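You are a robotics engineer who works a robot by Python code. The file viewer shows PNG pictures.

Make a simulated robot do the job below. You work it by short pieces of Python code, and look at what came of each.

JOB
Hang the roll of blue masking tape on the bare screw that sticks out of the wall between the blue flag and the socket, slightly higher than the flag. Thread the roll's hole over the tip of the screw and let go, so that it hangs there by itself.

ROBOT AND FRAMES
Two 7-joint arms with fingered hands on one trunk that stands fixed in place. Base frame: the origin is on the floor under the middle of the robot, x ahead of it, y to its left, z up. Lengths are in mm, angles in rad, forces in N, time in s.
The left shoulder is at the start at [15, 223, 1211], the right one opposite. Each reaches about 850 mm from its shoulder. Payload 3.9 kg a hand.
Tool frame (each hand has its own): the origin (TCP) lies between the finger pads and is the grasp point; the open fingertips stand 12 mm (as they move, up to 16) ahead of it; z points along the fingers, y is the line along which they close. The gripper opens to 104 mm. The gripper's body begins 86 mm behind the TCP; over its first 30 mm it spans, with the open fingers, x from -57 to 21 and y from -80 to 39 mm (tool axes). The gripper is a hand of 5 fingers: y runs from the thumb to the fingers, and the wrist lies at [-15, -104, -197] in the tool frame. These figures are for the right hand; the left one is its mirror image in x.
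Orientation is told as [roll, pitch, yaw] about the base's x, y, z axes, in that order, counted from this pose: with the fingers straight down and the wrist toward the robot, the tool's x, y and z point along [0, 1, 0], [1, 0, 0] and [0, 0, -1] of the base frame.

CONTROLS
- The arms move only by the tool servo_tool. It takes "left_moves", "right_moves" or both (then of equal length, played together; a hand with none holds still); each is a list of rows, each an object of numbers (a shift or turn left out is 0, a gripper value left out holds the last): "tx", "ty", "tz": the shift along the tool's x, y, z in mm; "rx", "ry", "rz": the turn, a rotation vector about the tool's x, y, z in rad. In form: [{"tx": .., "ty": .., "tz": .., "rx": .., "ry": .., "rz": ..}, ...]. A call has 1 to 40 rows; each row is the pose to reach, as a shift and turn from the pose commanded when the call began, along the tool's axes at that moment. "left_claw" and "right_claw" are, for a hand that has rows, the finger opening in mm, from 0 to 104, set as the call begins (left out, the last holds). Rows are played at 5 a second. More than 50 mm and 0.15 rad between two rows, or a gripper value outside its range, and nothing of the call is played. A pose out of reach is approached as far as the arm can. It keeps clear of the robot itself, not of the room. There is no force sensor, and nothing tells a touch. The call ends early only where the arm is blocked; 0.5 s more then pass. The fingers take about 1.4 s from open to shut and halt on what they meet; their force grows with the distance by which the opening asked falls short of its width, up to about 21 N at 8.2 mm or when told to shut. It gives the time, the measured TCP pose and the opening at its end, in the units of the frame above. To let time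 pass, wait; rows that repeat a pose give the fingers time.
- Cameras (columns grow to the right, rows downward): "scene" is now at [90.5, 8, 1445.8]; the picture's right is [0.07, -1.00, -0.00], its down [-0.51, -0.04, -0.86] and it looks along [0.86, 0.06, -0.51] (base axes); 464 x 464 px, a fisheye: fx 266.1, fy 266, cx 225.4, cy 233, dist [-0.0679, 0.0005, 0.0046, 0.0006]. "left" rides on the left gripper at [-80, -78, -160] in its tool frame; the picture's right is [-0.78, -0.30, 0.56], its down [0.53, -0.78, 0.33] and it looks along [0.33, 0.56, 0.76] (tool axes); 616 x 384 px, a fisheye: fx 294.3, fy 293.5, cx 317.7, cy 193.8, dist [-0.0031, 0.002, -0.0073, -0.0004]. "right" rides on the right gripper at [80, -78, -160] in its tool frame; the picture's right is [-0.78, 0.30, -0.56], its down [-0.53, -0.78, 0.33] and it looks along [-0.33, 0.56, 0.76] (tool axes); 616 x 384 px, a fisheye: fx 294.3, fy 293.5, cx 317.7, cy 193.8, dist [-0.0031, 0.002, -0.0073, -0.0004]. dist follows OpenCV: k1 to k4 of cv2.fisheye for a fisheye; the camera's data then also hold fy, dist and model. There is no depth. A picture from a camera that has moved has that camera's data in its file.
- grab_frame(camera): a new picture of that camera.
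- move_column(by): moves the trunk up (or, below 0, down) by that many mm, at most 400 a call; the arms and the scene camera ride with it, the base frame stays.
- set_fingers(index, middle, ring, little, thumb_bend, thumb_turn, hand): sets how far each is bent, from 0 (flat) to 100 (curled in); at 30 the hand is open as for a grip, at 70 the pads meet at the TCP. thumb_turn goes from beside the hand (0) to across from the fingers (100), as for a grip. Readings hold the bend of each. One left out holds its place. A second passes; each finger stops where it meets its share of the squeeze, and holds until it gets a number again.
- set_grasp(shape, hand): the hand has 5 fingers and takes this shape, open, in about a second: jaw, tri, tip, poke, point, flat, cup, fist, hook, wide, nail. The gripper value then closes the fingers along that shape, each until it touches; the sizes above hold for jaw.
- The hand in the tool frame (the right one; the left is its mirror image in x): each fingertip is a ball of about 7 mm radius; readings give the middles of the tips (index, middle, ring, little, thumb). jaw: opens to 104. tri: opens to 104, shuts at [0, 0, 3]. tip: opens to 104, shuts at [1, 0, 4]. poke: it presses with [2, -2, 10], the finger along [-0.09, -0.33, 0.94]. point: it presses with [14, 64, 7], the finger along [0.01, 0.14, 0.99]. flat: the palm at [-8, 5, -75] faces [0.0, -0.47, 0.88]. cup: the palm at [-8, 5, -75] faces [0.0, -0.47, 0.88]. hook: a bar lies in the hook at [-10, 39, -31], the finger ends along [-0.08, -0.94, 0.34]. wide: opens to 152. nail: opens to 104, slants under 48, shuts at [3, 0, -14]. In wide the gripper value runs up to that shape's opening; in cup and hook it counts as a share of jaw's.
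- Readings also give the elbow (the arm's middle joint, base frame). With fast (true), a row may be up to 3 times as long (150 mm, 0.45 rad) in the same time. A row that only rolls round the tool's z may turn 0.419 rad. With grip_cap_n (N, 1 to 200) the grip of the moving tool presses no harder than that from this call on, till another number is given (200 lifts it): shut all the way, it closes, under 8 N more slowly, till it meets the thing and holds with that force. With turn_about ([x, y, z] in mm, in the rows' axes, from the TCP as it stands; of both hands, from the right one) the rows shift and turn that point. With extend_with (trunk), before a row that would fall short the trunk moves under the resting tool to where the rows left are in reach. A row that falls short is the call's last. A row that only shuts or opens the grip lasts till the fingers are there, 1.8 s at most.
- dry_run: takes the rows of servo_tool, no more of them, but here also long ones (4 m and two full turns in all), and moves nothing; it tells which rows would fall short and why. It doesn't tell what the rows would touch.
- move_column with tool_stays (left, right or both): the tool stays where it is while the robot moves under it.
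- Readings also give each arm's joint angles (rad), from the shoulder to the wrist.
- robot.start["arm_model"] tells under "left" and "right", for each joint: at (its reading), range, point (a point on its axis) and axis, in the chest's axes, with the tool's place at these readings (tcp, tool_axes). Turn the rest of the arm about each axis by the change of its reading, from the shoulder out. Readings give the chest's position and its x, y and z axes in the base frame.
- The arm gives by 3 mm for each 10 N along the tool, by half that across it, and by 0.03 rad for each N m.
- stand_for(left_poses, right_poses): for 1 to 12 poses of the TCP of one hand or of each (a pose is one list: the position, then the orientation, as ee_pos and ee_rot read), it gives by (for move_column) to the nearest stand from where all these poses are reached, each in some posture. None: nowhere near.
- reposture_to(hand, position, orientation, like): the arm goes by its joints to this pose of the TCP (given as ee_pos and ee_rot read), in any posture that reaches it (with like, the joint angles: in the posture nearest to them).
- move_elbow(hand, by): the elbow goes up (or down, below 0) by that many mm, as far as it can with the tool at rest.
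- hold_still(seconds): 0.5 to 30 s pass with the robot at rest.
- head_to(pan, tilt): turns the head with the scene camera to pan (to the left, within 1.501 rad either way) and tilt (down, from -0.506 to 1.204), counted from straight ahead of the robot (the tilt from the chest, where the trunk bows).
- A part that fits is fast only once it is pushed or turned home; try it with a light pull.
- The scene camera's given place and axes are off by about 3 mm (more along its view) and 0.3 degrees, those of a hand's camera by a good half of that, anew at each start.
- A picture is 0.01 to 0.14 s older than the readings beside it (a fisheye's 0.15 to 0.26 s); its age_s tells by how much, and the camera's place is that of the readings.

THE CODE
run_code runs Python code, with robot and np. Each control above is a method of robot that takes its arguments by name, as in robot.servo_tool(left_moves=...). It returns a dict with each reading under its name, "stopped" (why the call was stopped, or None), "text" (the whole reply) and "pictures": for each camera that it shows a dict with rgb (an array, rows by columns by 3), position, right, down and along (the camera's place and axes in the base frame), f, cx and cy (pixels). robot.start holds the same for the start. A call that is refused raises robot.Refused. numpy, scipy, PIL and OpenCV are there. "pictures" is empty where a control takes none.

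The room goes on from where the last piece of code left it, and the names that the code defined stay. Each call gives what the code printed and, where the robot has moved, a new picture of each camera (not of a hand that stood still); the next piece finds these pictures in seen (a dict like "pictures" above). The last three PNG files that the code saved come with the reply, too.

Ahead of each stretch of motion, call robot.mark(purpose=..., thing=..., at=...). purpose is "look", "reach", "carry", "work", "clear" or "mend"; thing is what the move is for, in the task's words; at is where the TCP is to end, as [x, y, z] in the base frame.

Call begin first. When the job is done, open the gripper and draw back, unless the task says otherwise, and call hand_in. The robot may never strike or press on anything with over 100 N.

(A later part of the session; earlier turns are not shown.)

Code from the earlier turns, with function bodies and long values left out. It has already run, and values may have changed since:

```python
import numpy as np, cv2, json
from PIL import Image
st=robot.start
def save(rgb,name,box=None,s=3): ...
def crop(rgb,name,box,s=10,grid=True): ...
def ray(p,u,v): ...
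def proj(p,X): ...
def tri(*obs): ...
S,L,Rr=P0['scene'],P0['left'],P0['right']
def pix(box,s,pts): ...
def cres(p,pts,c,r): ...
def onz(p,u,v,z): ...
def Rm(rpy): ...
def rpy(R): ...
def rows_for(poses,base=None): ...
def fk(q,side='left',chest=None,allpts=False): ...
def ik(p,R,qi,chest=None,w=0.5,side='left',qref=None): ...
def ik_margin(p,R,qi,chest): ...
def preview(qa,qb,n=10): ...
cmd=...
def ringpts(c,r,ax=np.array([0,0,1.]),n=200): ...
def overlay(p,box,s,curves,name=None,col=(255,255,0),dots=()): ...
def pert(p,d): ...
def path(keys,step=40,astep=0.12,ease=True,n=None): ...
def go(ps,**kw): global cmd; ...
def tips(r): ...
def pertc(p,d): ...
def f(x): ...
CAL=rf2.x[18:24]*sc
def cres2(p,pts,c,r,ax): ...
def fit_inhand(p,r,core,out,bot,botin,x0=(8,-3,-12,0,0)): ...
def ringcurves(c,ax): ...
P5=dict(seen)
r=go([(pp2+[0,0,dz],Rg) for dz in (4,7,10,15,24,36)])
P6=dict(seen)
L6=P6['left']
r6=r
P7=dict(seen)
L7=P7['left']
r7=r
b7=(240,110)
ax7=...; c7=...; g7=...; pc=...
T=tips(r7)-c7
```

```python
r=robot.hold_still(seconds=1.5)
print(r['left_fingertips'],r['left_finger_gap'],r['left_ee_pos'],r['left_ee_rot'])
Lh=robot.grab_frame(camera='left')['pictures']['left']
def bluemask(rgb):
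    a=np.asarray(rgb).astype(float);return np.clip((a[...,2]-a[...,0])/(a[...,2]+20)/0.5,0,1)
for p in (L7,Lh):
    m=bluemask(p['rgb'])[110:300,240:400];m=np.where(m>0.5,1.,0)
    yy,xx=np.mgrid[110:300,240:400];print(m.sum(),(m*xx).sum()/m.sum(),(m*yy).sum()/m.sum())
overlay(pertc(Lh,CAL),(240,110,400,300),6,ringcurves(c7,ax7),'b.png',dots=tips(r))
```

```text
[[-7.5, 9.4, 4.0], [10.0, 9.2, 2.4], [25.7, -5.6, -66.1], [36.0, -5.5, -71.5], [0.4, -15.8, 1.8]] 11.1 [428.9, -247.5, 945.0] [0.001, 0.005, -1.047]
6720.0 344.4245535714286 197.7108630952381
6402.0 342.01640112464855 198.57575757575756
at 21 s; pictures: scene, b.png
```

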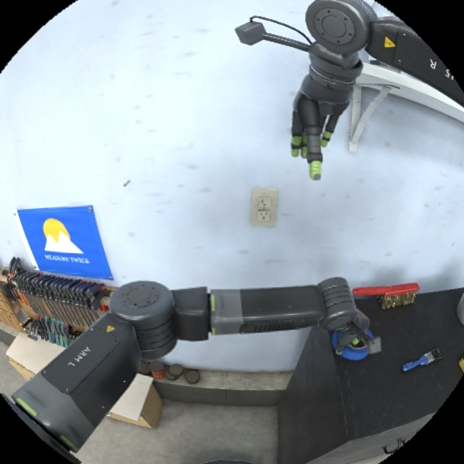

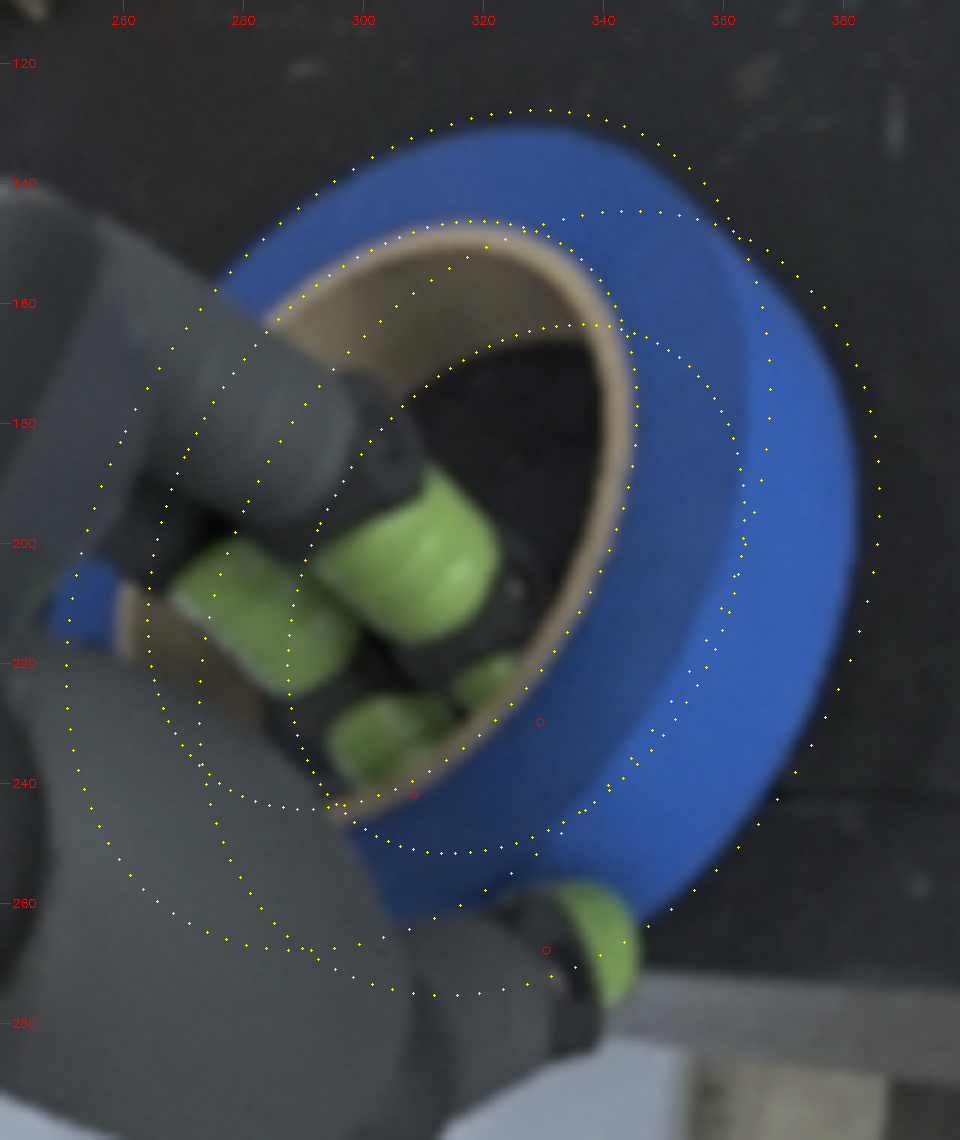

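```python
from scipy.ndimage import map_coordinates, gaussian_filter
def autofit(p,r,x0,show=None,box=(240,110,400,300),s=6,occl=None,iters=3,base=False):
    """fit the ring: outer silhouette (blue edge) and bright core line"""
    R=Rm(r['left_ee_rot']);P=np.array(r['left_ee_pos']);pc=pertc(p,CAL)
    a=np.asarray(p['rgb']).astype(float)
    Bm=gaussian_filter(a[...,2]-a[...,0],0.6);Cm=gaussian_filter(a[...,0],0.6)
    return Bm,Cm
rh=r
overlay(pertc(Lh,CAL),(240,110,400,300),6,[],'b.png')
g8,c8,ax8,pc=fit_inhand(Lh,rh,
 pix(b7,6,[(280,315),(370,258),(465,236),(535,250),(588,300),(617,390),(612,490),(578,595),(520,690),(445,765),(350,812),(124,620)]),
 pix(b7,6,[(222,280),(320,192),(420,143),(520,127),(610,143),(680,190),(748,390),(738,510),(692,640),(630,740),(555,818)]),
 pix(b7,6,[(808,318),(848,425),(856,540),(830,660),(775,772),(695,872)]),
 pix(b7,6,[(415,390),(490,350),(565,338),(263,720)]),x0=g7)
overlay(pc,(240,110,400,300),6,ringcurves(c8,ax8),'a.png',dots=tips(rh))
T=tips(rh)-c8;print('tips depth',T@ax8,'radius',np.linalg.norm(T-np.outer(T@ax8,ax8),axis=1))
print(rh['left_bend'])
```

```text
near-face centre in tool [ 6.27 48.79  2.52] axis tilt [-0.01 -0.11] rms 0.5597005121278543 base [ 458.73 -286.6   942.24] [-0.07  0.09 -0.99]
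tips depth [  5.89   4.13 -62.53 -68.02   6.35] radius [41.34 39.55 64.3  68.44 64.55]
[68.0, 69.0, 100.0, 100.0, 62.0, 100.0]
at 21 s; pictures: b.png, a.png
```

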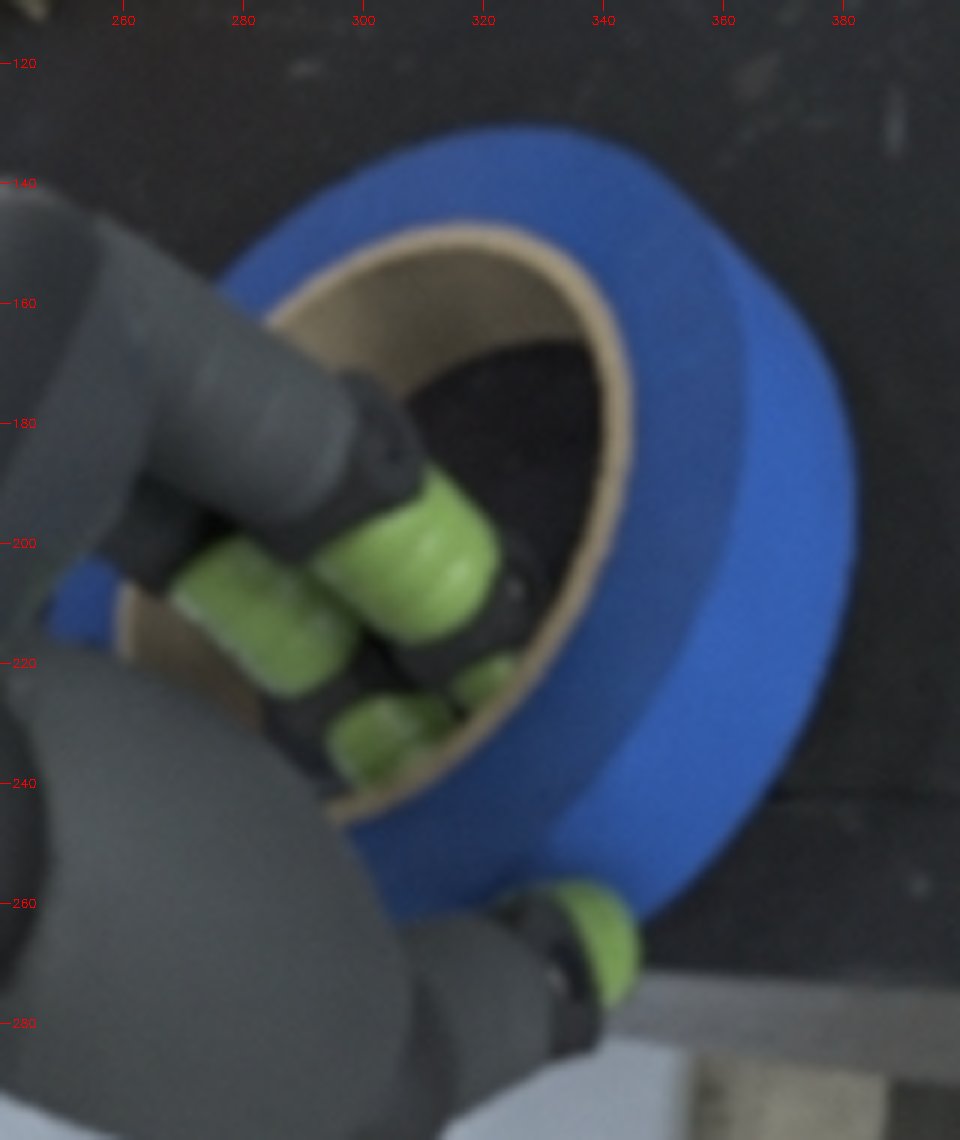

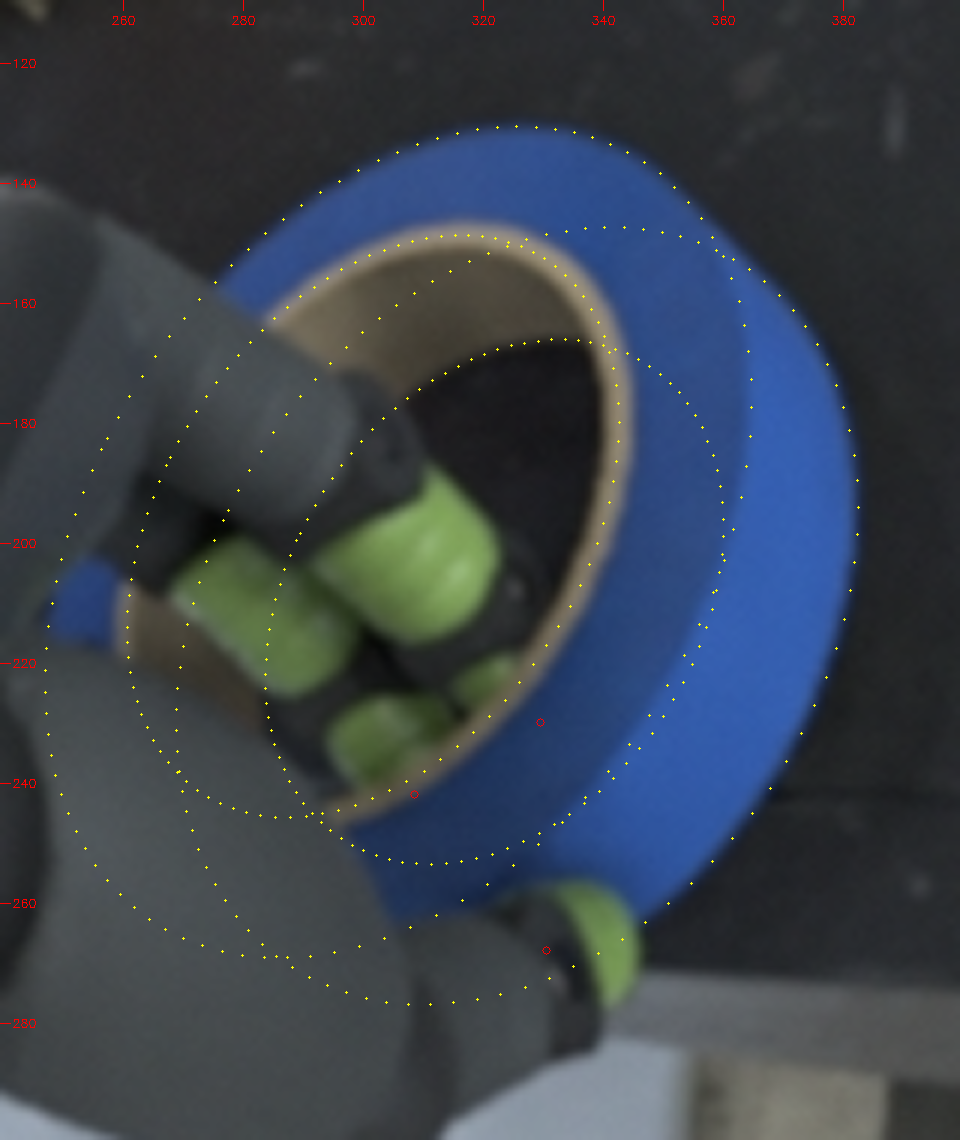

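```python
r=robot.hold_still(seconds=1.0)
print(r['left_fingertips'],r['left_finger_gap'],r['left_ee_pos'],r['left_ee_rot'])
Lh2=robot.grab_frame(camera='left')['pictures']['left']
for p in (L7,Lh,Lh2):
    m=bluemask(p['rgb'])[110:300,240:400];m=np.where(m>0.5,1.,0)
    yy,xx=np.mgrid[110:300,240:400];print(m.sum(),(m*xx).sum()/m.sum(),(m*yy).sum()/m.sum())
overlay(pertc(Lh2,CAL),(240,110,400,300),6,ringcurves(c8,ax8),'b.png',dots=tips(r))
Rh=Rm([0,-np.pi/2-0.05,0])
keys=[tuple(cmd),(np.array([440,-215,1000.]),Rm([0,-0.25,-0.95])),(np.array([520,0,1070.]),Rm([0,-1.0,-0.5])),(np.array([620,260,1125.]),Rm([0,-1.55,-0.08])),(np.array([660,323,1135.]),Rh)]
ps=path(keys,step=30,astep=0.09);print(len(ps))
print(robot.dry_run(left_moves=rows_for(ps))['text'])
q=np.array(r['left_joint angles'])
for p,R in ps:
    q,e=ik(p,R,q,w=2);pts=fk(q,'left',None,True)[2]
    print(p.round(),rpy(R),q,round(e,1),pts[3].round(),pts[5].round())
```

```text
[[-7.5, 9.4, 4.0], [10.0, 9.2, 2.4], [24.1, -4.5, -66.3], [36.0, -5.5, -71.5], [0.4, -15.8, 1.8]] 11.1 [428.9, -247.5, 944.9] [0.001, 0.005, -1.047]
6720.0 344.4245535714286 197.7108630952381
6402.0 342.01640112464855 198.57575757575756
6449.0 342.33416033493563 198.62102651573886
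34
every row is in reach
left fingertips at the last pose, as now bent (base frame): [[663.0, 316.0, 1145.0], [663.0, 333.0, 1144.0], [595.0, 348.0, 1128.0], [589.0, 360.0, 1126.0], [663.0, 324.0, 1119.0]]
[ 430. -246.  952.] [ 0.   -0.03 -1.04] [ 1.41 -0.15 -1.56  1.3   1.08 -0.95  0.52] 0.0 [ 330.  154. 1154.] [ 387. -143. 1146.]
[ 431. -242.  961.] [ 0.   -0.07 -1.02] [ 1.42 -0.12 -1.56  1.35  1.04 -0.94  0.56] 0.0 [ 333.  165. 1155.] [ 383. -134. 1151.]
[ 433. -237.  971.] [ 0.   -0.11 -1.01] [ 1.42 -0.08 -1.55  1.41  0.99 -0.93  0.62] 0.0 [ 335.  177. 1156.] [ 378. -123. 1156.]
[ 435. -230.  982.] [ 0.   -0.15 -0.99] [ 1.42 -0.04 -1.53  1.48  0.93 -0.93  0.67] 0.0 [ 336.  190. 1156.] [ 374. -111. 1161.]
[ 437. -223.  992.] [ 0.   -0.2  -0.97] [ 1.41  0.   -1.52  1.54  0.87 -0.92  0.73] 0.0 [ 337.  204. 1154.] [ 369.  -97. 1165.]
[ 440. -214. 1001.] [ 0.   -0.26 -0.95] [ 1.4   0.05 -1.5   1.61  0.79 -0.92  0.79] 0.0 [ 337.  219. 1150.] [ 364.  -83. 1165.]
[ 444. -203. 1008.] [ 0.01 -0.31 -0.92] [ 1.38  0.09 -1.49  1.67  0.7  -0.93  0.85] 0.0 [ 336.  233. 1144.] [ 357.  -69. 1165.]
[ 449. -190. 1016.] [ 0.02 -0.37 -0.89] [ 1.36  0.14 -1.47  1.74  0.6  -0.94  0.9 ] 0.0 [ 333.  248. 1137.] [ 351.  -53. 1163.]
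[ 454. -176. 1022.] [ 0.03 -0.43 -0.86] [ 1.33  0.19 -1.46  1.8   0.5  -0.95  0.95] 0.0 [ 330.  265. 1128.] [ 345.  -36. 1159.]
[ 460. -159. 1029.] [ 0.04 -0.49 -0.83] [ 1.29  0.24 -1.44  1.86  0.4  -0.96  1.  ] 0.0 [ 324.  282. 1119.] [ 340.  -18. 1154.]
[ 467. -141. 1035.] [ 0.05 -0.55 -0.79] [ 1.25  0.3  -1.42  1.92  0.3  -0.96  1.04] 0.0 [ 317.  300. 1108.] [ 335.    0. 1148.]
[ 474. -121. 1041.] [ 0.05 -0.62 -0.76] [ 1.21  0.36 -1.4   1.97  0.2  -0.95  1.08] 0.0 [ 307.  319. 1097.] [ 332.   20. 1141.]
[ 482. -100. 1046.] [ 0.05 -0.69 -0.72] [ 1.16  0.41 -1.37  2.01  0.09 -0.93  1.11] 0.0 [ 296.  337. 1085.] [ 330.   40. 1132.]
[ 491.  -77. 1052.] [ 0.05 -0.76 -0.68] [ 1.1   0.47 -1.34  2.04 -0.02 -0.91  1.16] 0.0 [ 283.  355. 1074.] [ 329.   59. 1123.]
[ 499.  -55. 1057.] [ 0.04 -0.83 -0.63] [ 1.04  0.53 -1.3   2.06 -0.13 -0.87  1.2 ] 0.0 [ 268.  371. 1063.] [ 328.   78. 1113.]
[ 508.  -31. 1062.] [ 0.03 -0.9  -0.58] [ 0.98  0.58 -1.25  2.07 -0.25 -0.84  1.26] 0.0 [ 252.  385. 1052.] [ 329.   97. 1103.]
[ 517.   -8. 1068.] [ 0.01 -0.97 -0.52] [ 0.91  0.62 -1.2   2.08 -0.37 -0.8   1.33] 0.0 [ 236.  397. 1041.] [ 331.  114. 1092.]
[ 525.   15. 1074.] [ 0.01 -1.03 -0.49] [ 0.86  0.65 -1.15  2.07 -0.48 -0.77  1.39] 0.0 [ 222.  407. 1035.] [ 334.  130. 1085.]
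[ 534.   39. 1080.] [ 0.03 -1.09 -0.46] [ 0.82  0.69 -1.11  2.07 -0.58 -0.74  1.45] 0.0 [ 210.  417. 1031.] [ 338.  146. 1079.]
[ 543.   63. 1085.] [ 0.05 -1.14 -0.44] [ 0.77  0.72 -1.06  2.05 -0.68 -0.71  1.51] 0.0 [ 198.  425. 1028.] [ 343.  163. 1073.]
[ 551.   88. 1091.] [ 0.07 -1.19 -0.42] [ 0.73  0.74 -1.    2.03 -0.78 -0.69  1.59] 0.0 [ 187.  433. 1025.] [ 348.  180. 1067.]
[ 560.  113. 1096.] [ 0.09 -1.24 -0.4 ] [ 0.69  0.77 -0.95  2.01 -0.9  -0.66  1.68] 0.0 [ 177.  438. 1023.] [ 355.  196. 1062.]
[ 569.  138. 1102.] [ 0.11 -1.29 -0.38] [ 0.65  0.78 -0.91  1.97 -1.01 -0.65  1.78] 0.0 [ 169.  443. 1021.] [ 363.  213. 1056.]
[ 577.  161. 1106.] [ 0.12 -1.34 -0.36] [ 0.63  0.8  -0.87  1.93 -1.13 -0.65  1.89] 0.0 [ 163.  446. 1021.] [ 372.  228. 1050.]
[ 586.  184. 1111.] [ 0.13 -1.39 -0.33] [ 0.62  0.81 -0.84  1.89 -1.23 -0.66  2.  ] 0.0 [ 160.  449. 1021.] [ 381.  243. 1044.]
[ 595.  206. 1115.] [ 0.14 -1.43 -0.31] [ 0.62  0.81 -0.83  1.83 -1.33 -0.68  2.1 ] 0.0 [ 159.  451. 1023.] [ 391.  257. 1039.]
[ 604.  226. 1119.] [ 0.14 -1.48 -0.28] [ 0.62  0.82 -0.82  1.78 -1.41 -0.71  2.19] 0.0 [ 159.  452. 1024.] [ 402.  270. 1034.]
[ 613.  245. 1122.] [ 0.12 -1.52 -0.23] [ 0.63  0.81 -0.82  1.72 -1.48 -0.74  2.27] 0.0 [ 162.  451. 1026.] [ 413.  282. 1029.]
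[ 621.  262. 1125.] [ 0.01 -1.55 -0.08] [ 0.65  0.81 -0.82  1.66 -1.54 -0.77  2.34] 0.0 [ 165.  450. 1027.] [ 424.  293. 1025.]
[ 630.  278. 1128.] [ 0.38 -1.57 -0.44] [ 0.67  0.81 -0.82  1.61 -1.57 -0.78  2.39] 0.0 [ 168.  451. 1030.] [ 434.  304. 1024.]
[ 638.  291. 1130.] [ 3.09 -1.56 -3.13] [ 0.69  0.81 -0.82  1.56 -1.61 -0.79  2.44] 0.0 [ 173.  450. 1033.] [ 443.  314. 1023.]
[ 647.  304. 1132.] [ 3.12 -1.54  3.14] [ 0.71  0.8  -0.83  1.51 -1.64 -0.8   2.48] 0.0 [ 177.  449. 1035.] [ 453.  323. 1022.]
[ 654.  314. 1134.] [ 3.13 -1.53  3.14] [ 0.73  0.8  -0.83  1.46 -1.66 -0.81  2.52] 0.0 [ 181.  447. 1038.] [ 461.  331. 1022.]
[ 660.  323. 1135.] [ 3.14 -1.52  3.14] [ 0.75  0.79 -0.84  1.42 -1.68 -0.82  2.55] 0.0 [ 185.  445. 1039.] [ 468.  338. 1021.]
at 22 s; pictures: scene, b.png
```

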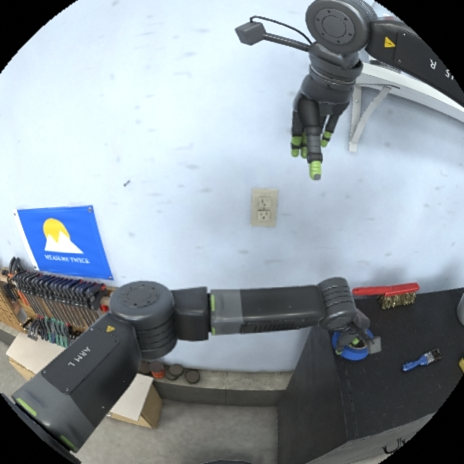

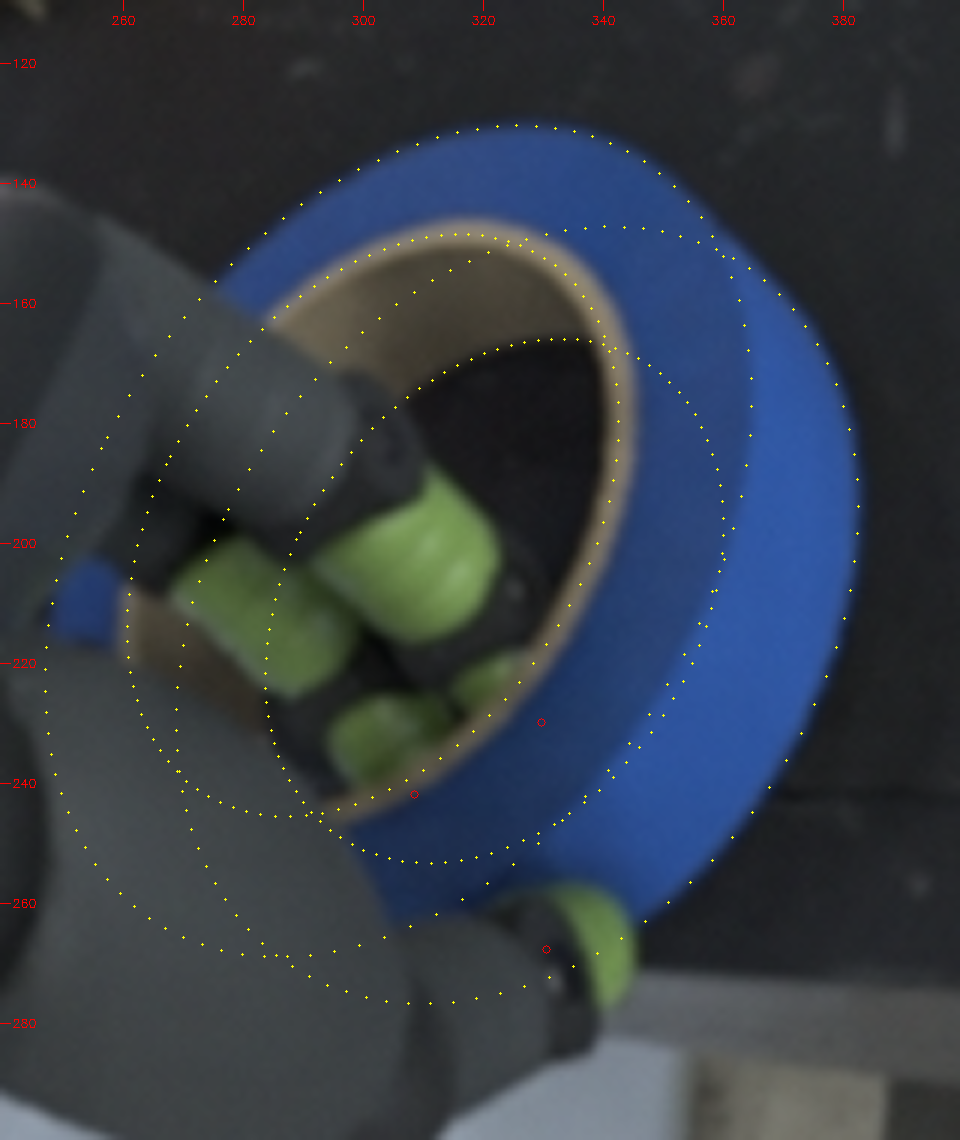

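```python
Rh=Rm([0,-np.pi/2-0.09,0])
keys=[tuple(cmd),(np.array([440,-215,1000.]),Rm([0,-0.25,-0.95])),(np.array([520,0,1070.]),Rm([0,-1.0,-0.5])),(np.array([600,250,1125.]),Rm([0,-1.55,-0.08])),(np.array([645,321,1138.]),Rh)]
ps=path(keys,step=30,astep=0.09)
d=robot.dry_run(left_moves=rows_for(ps+[(np.array([730,321,1142.]),Rh),(np.array([730,321,1122.]),Rh),(np.array([620,321,1122.]),Rh)]))['text'];print(len(ps),d)
if d.startswith('every row'):
    robot.mark(purpose="carry",thing="roll of blue masking tape",at=[728,321,1127])
    r=go(ps)
```

```text
33 every row is in reach
left fingertips at the last pose, as now bent (base frame): [[623.0, 314.0, 1132.0], [622.0, 331.0, 1131.0], [556.0, 346.0, 1112.0], [550.0, 358.0, 1111.0], [623.0, 322.0, 1106.0]]
stopped None
time_s 30.3
left_ee_pos [645.6, 320.9, 1138.5]
left_ee_rot [3.128, -1.484, -3.127]
left_finger_gap 9.8
left_bend [70.0, 70.0, 100.0, 100.0, 62.0, 100.0]
left_fingertips [[-8.7, 9.3, 3.3], [7.9, 8.5, 3.3], [24.1, -4.5, -66.3], [36.0, -5.5, -71.5], [-0.4, -17.1, 3.6]]
left_joint angles [0.728, 0.819, -0.85, 1.47, -1.679, -0.873, 2.534]
left_elbow [177.4, 451.2, 1043.2]
chest position [-22.4, 1.2, 1209.7]
["left joints allow a turn about the tool's z of: [2.443, -5.411]"] cmd [ 645.  321. 1138.] [ 3.14 -1.48  3.14]
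at 30 s; pictures: scene, left
```

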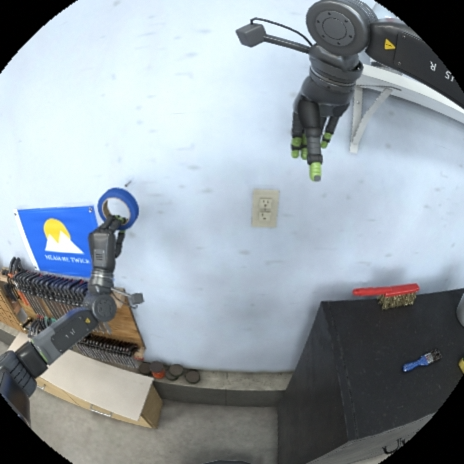

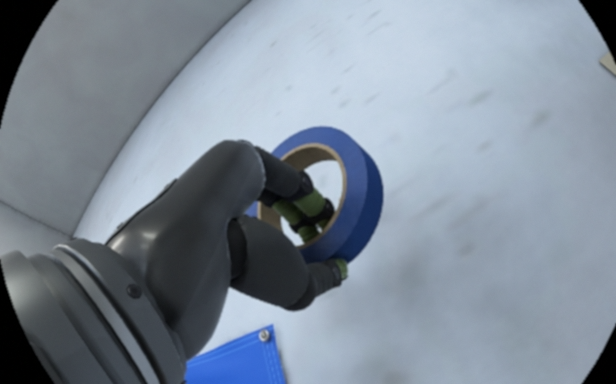

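```python
P9=dict(seen);L9=P9['left'];S9=P9['scene'];r9=r
sb=np.array([754.1,326.9,1211.9]);sh=np.array([719.7,326.5,1212.9])
overlay(pertc(L9,CAL),(240,110,400,300),6,[],'b.png',dots=[sb,sh])
overlay(S9,(85,165,155,245),12,[],'a.png',dots=[sb,sh])
print(proj(L9,np.array([sb,sh])))
```

```text
[[358.37 219.38]
 [342.06 207.02]]
at 30 s; pictures: b.png, a.png
```

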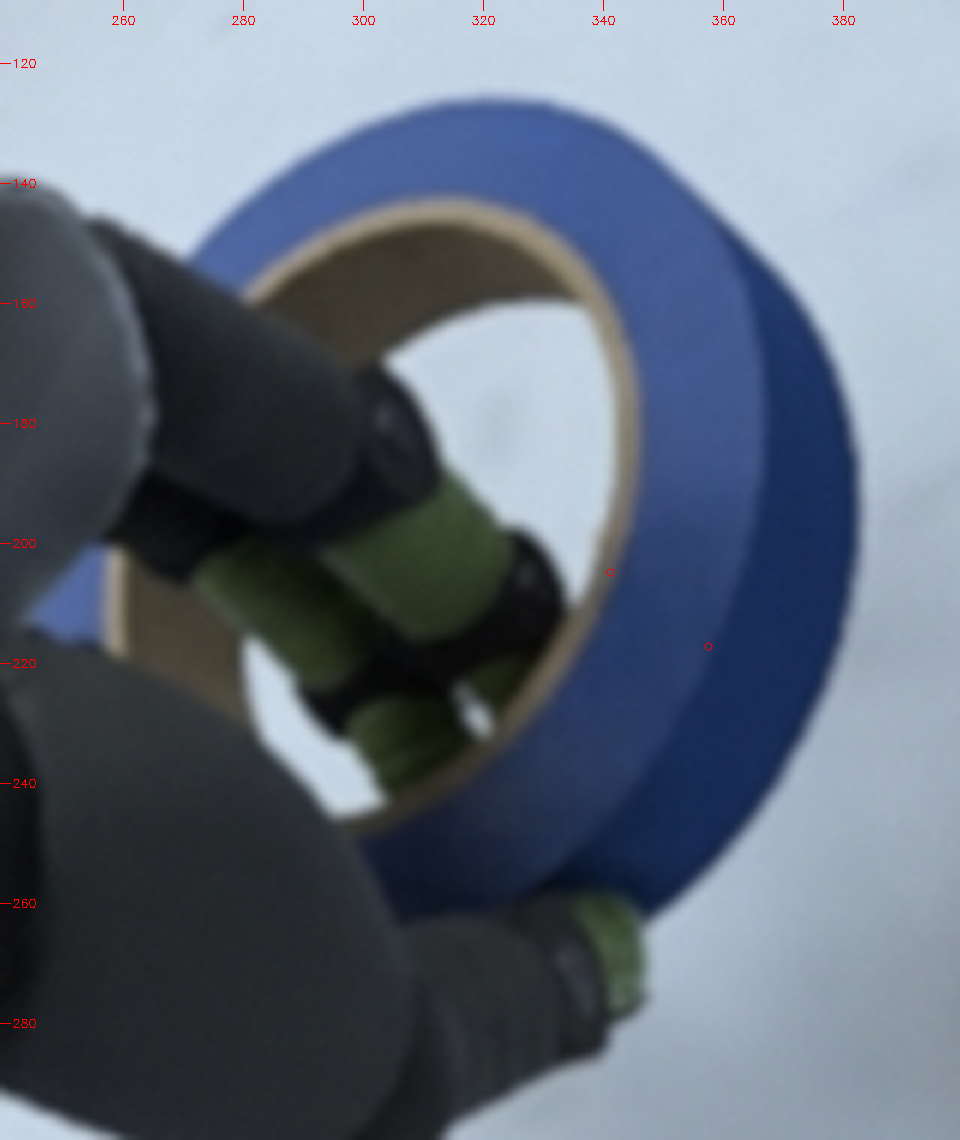

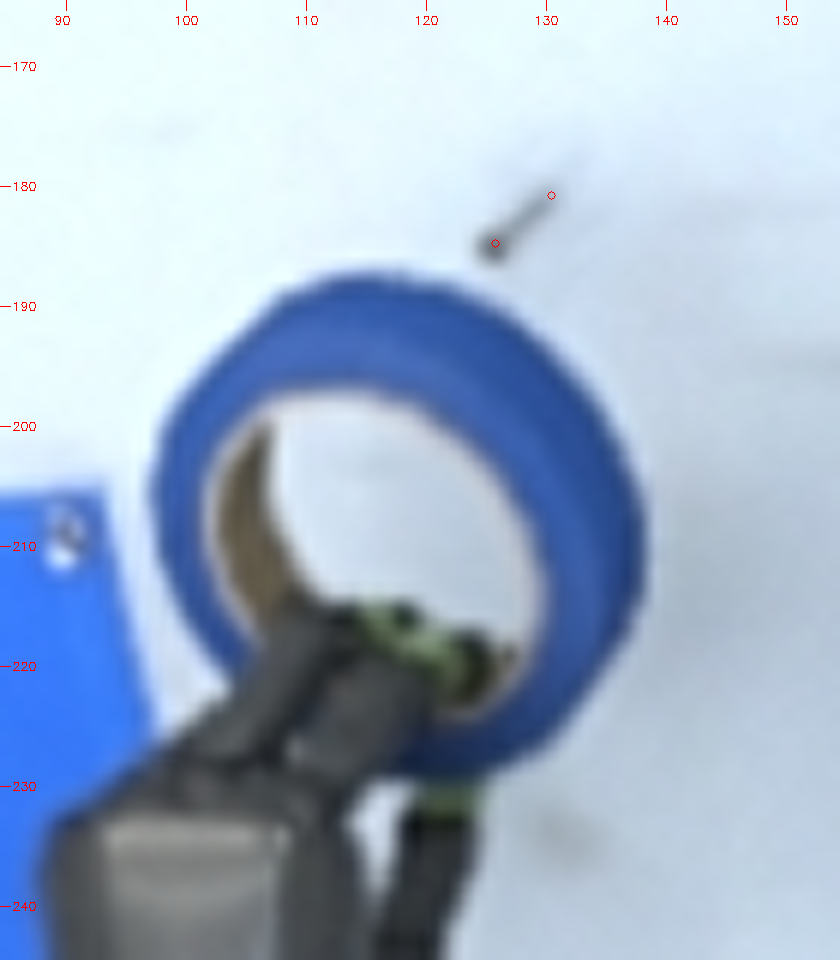

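```python
core9=pix(b7,6,[(262,295),(345,238),(440,210),(520,222),(585,275),(622,360),(627,470),(600,580),(548,680),(470,762),(370,820),(115,620)])
out9=pix(b7,6,[(195,252),(290,168),(390,115),(500,97),(600,120),(670,168),(764,400),(755,520),(712,650),(650,760),(570,850)])
bot9=pix(b7,6,[(810,312),(850,420),(858,540),(832,660),(780,772),(700,875)])
botin9=pix(b7,6,[(395,348),(460,313),(540,298),(243,680)])
g9,c9,ax9,pc=fit_inhand(L9,r9,core9,out9,bot9,botin9,x0=g8)
overlay(pc,(240,110,400,300),6,ringcurves(c9,ax9),'b.png',dots=tips(r9))
overlay(S9,(85,165,155,245),12,ringcurves(c9,ax9),'a.png',dots=[sb,sh],col=(255,0,0))
T=tips(r9)-c9;print('tips depth',T@ax9,'radius',np.linalg.norm(T-np.outer(T@ax9,ax9),axis=1))
a=crop(L9['rgb'],None,(245,310,295,360),12);b=crop(S9['rgb'],None,(70,190,120,240),12)
Image.fromarray(np.hstack([a,b])).save('c.png')
```

```text
near-face centre in tool [ 4.84 47.89 -1.16] axis tilt [-0.01 -0.  ] rms 0.8304882645580388 base [ 640.28  325.68 1186.12] [ 1.   -0.    0.09]
tips depth [  4.6    4.51 -65.16 -70.43   4.89] radius [40.88 39.5  55.79 61.72 65.19]
at 30 s; pictures: b.png, a.png, c.png
```

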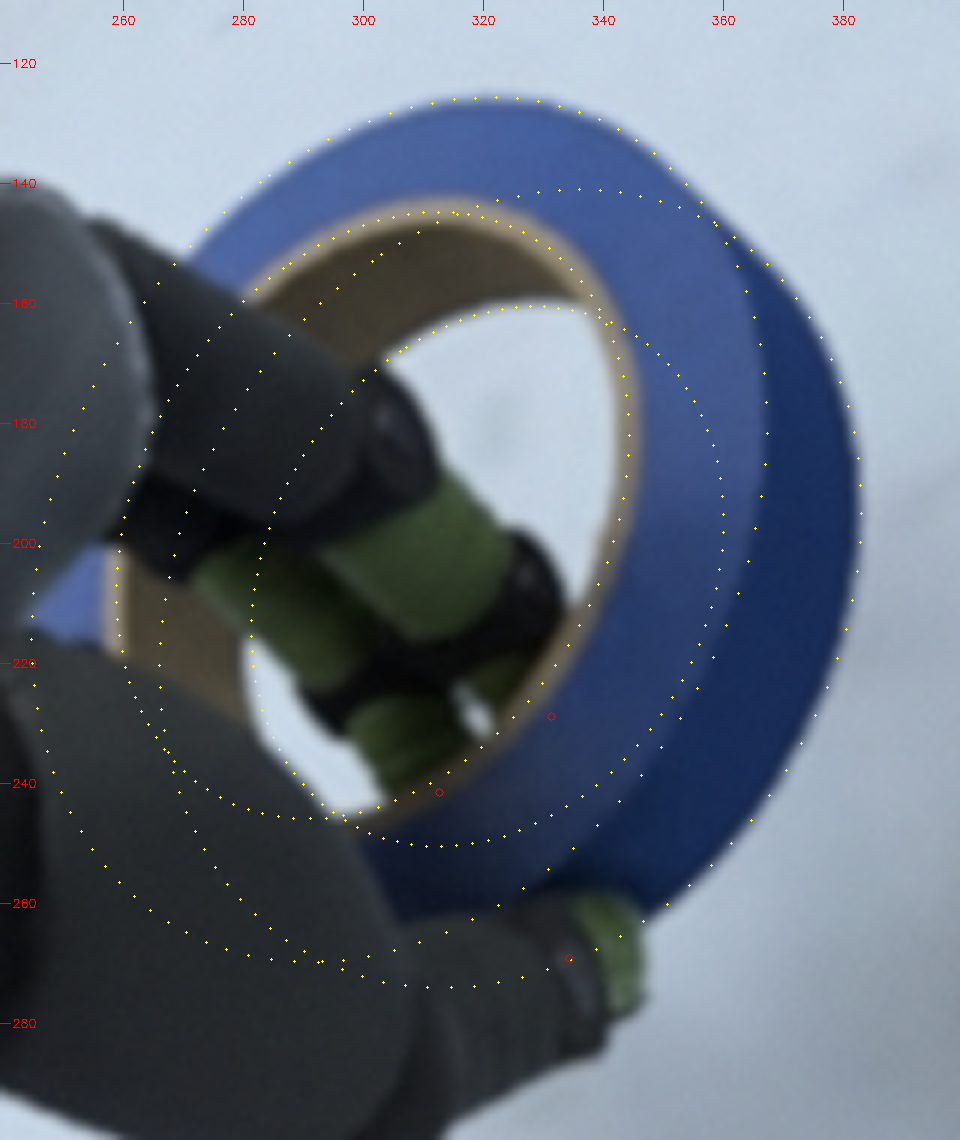

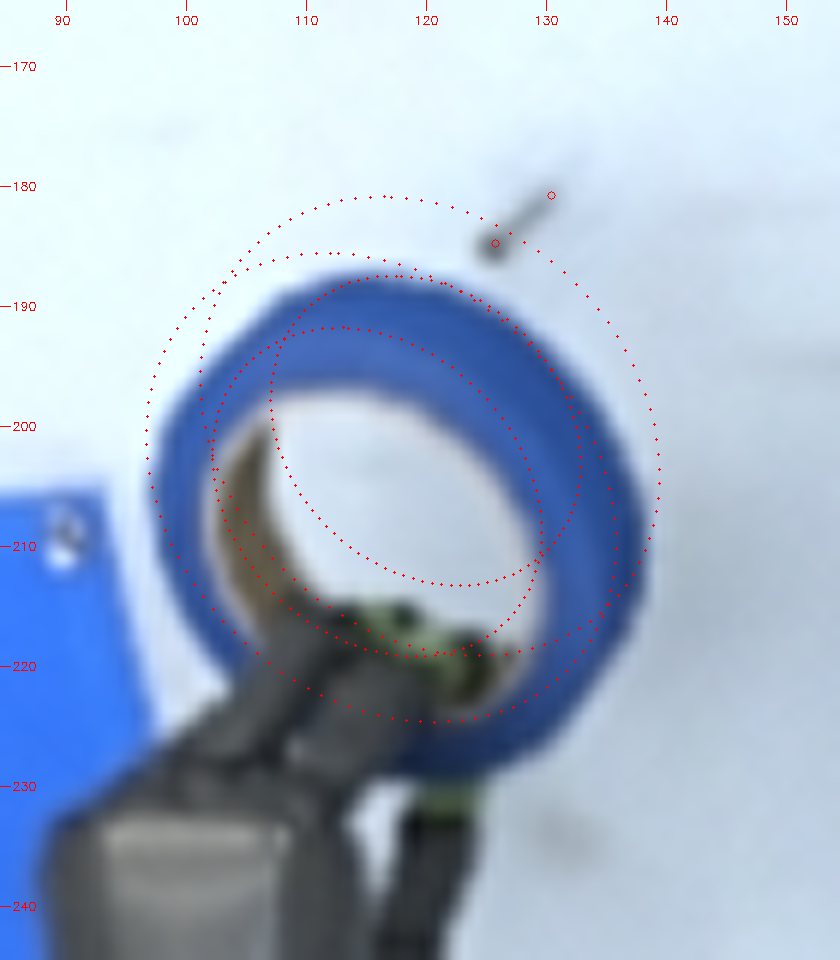

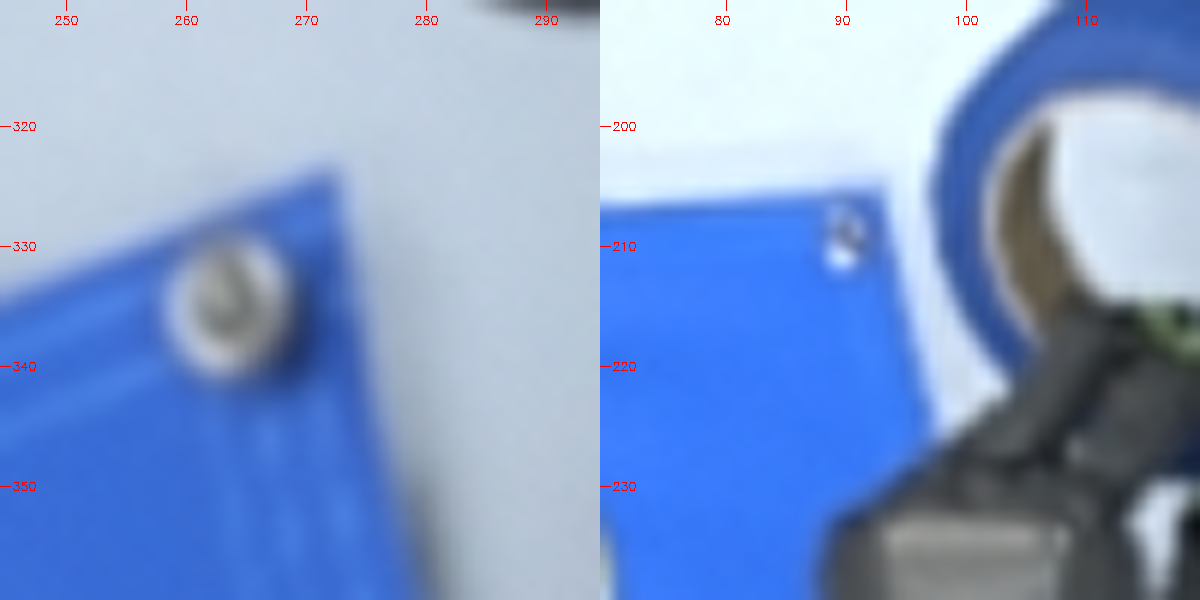

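```python
S9b=robot.grab_frame(camera='scene')['pictures']['scene'];L9b=robot.grab_frame(camera='left')['pictures']['left']
print(S9['position'],S9b['position'],L9['position'],L9b['position'])
print('flag corner',tri((S9,93.3,205.3),(L9,272.7,323.3)),tri((S9,93.3,205.3),(pertc(L9,CAL),272.7,323.3)))
print('grommet',tri((S9,90,209.2),(L9,263.5,334.7)))
overlay(S9b,(75,165,165,315),7,ringcurves(c9,ax9),'a.png',dots=list(tips(r9))+[L9b['position']],col=(255,0,0))
overlay(pertc(L9b,CAL),(240,110,400,300),6,ringcurves(c9,ax9),'b.png',dots=tips(r9))
overlay(S,(0,60,110,210),7,[],'c.png',dots=list(tips(st))+[L['position']])
```

```text
[  91.4    8.  1445.3] [  91.4    8.  1445.3] [ 491.9  240.6 1047.4] [ 491.9  240.6 1047.4]
flag corner (array([ 741.1,  465. , 1141.8]), [1.9, 1.9]) (array([ 744. ,  467.2, 1140.4]), [1.8, 1.8])
grommet (array([ 735.8,  477.9, 1131.1]), [2.0, 2.0])
at 30 s; pictures: a.png, b.png, c.png
```

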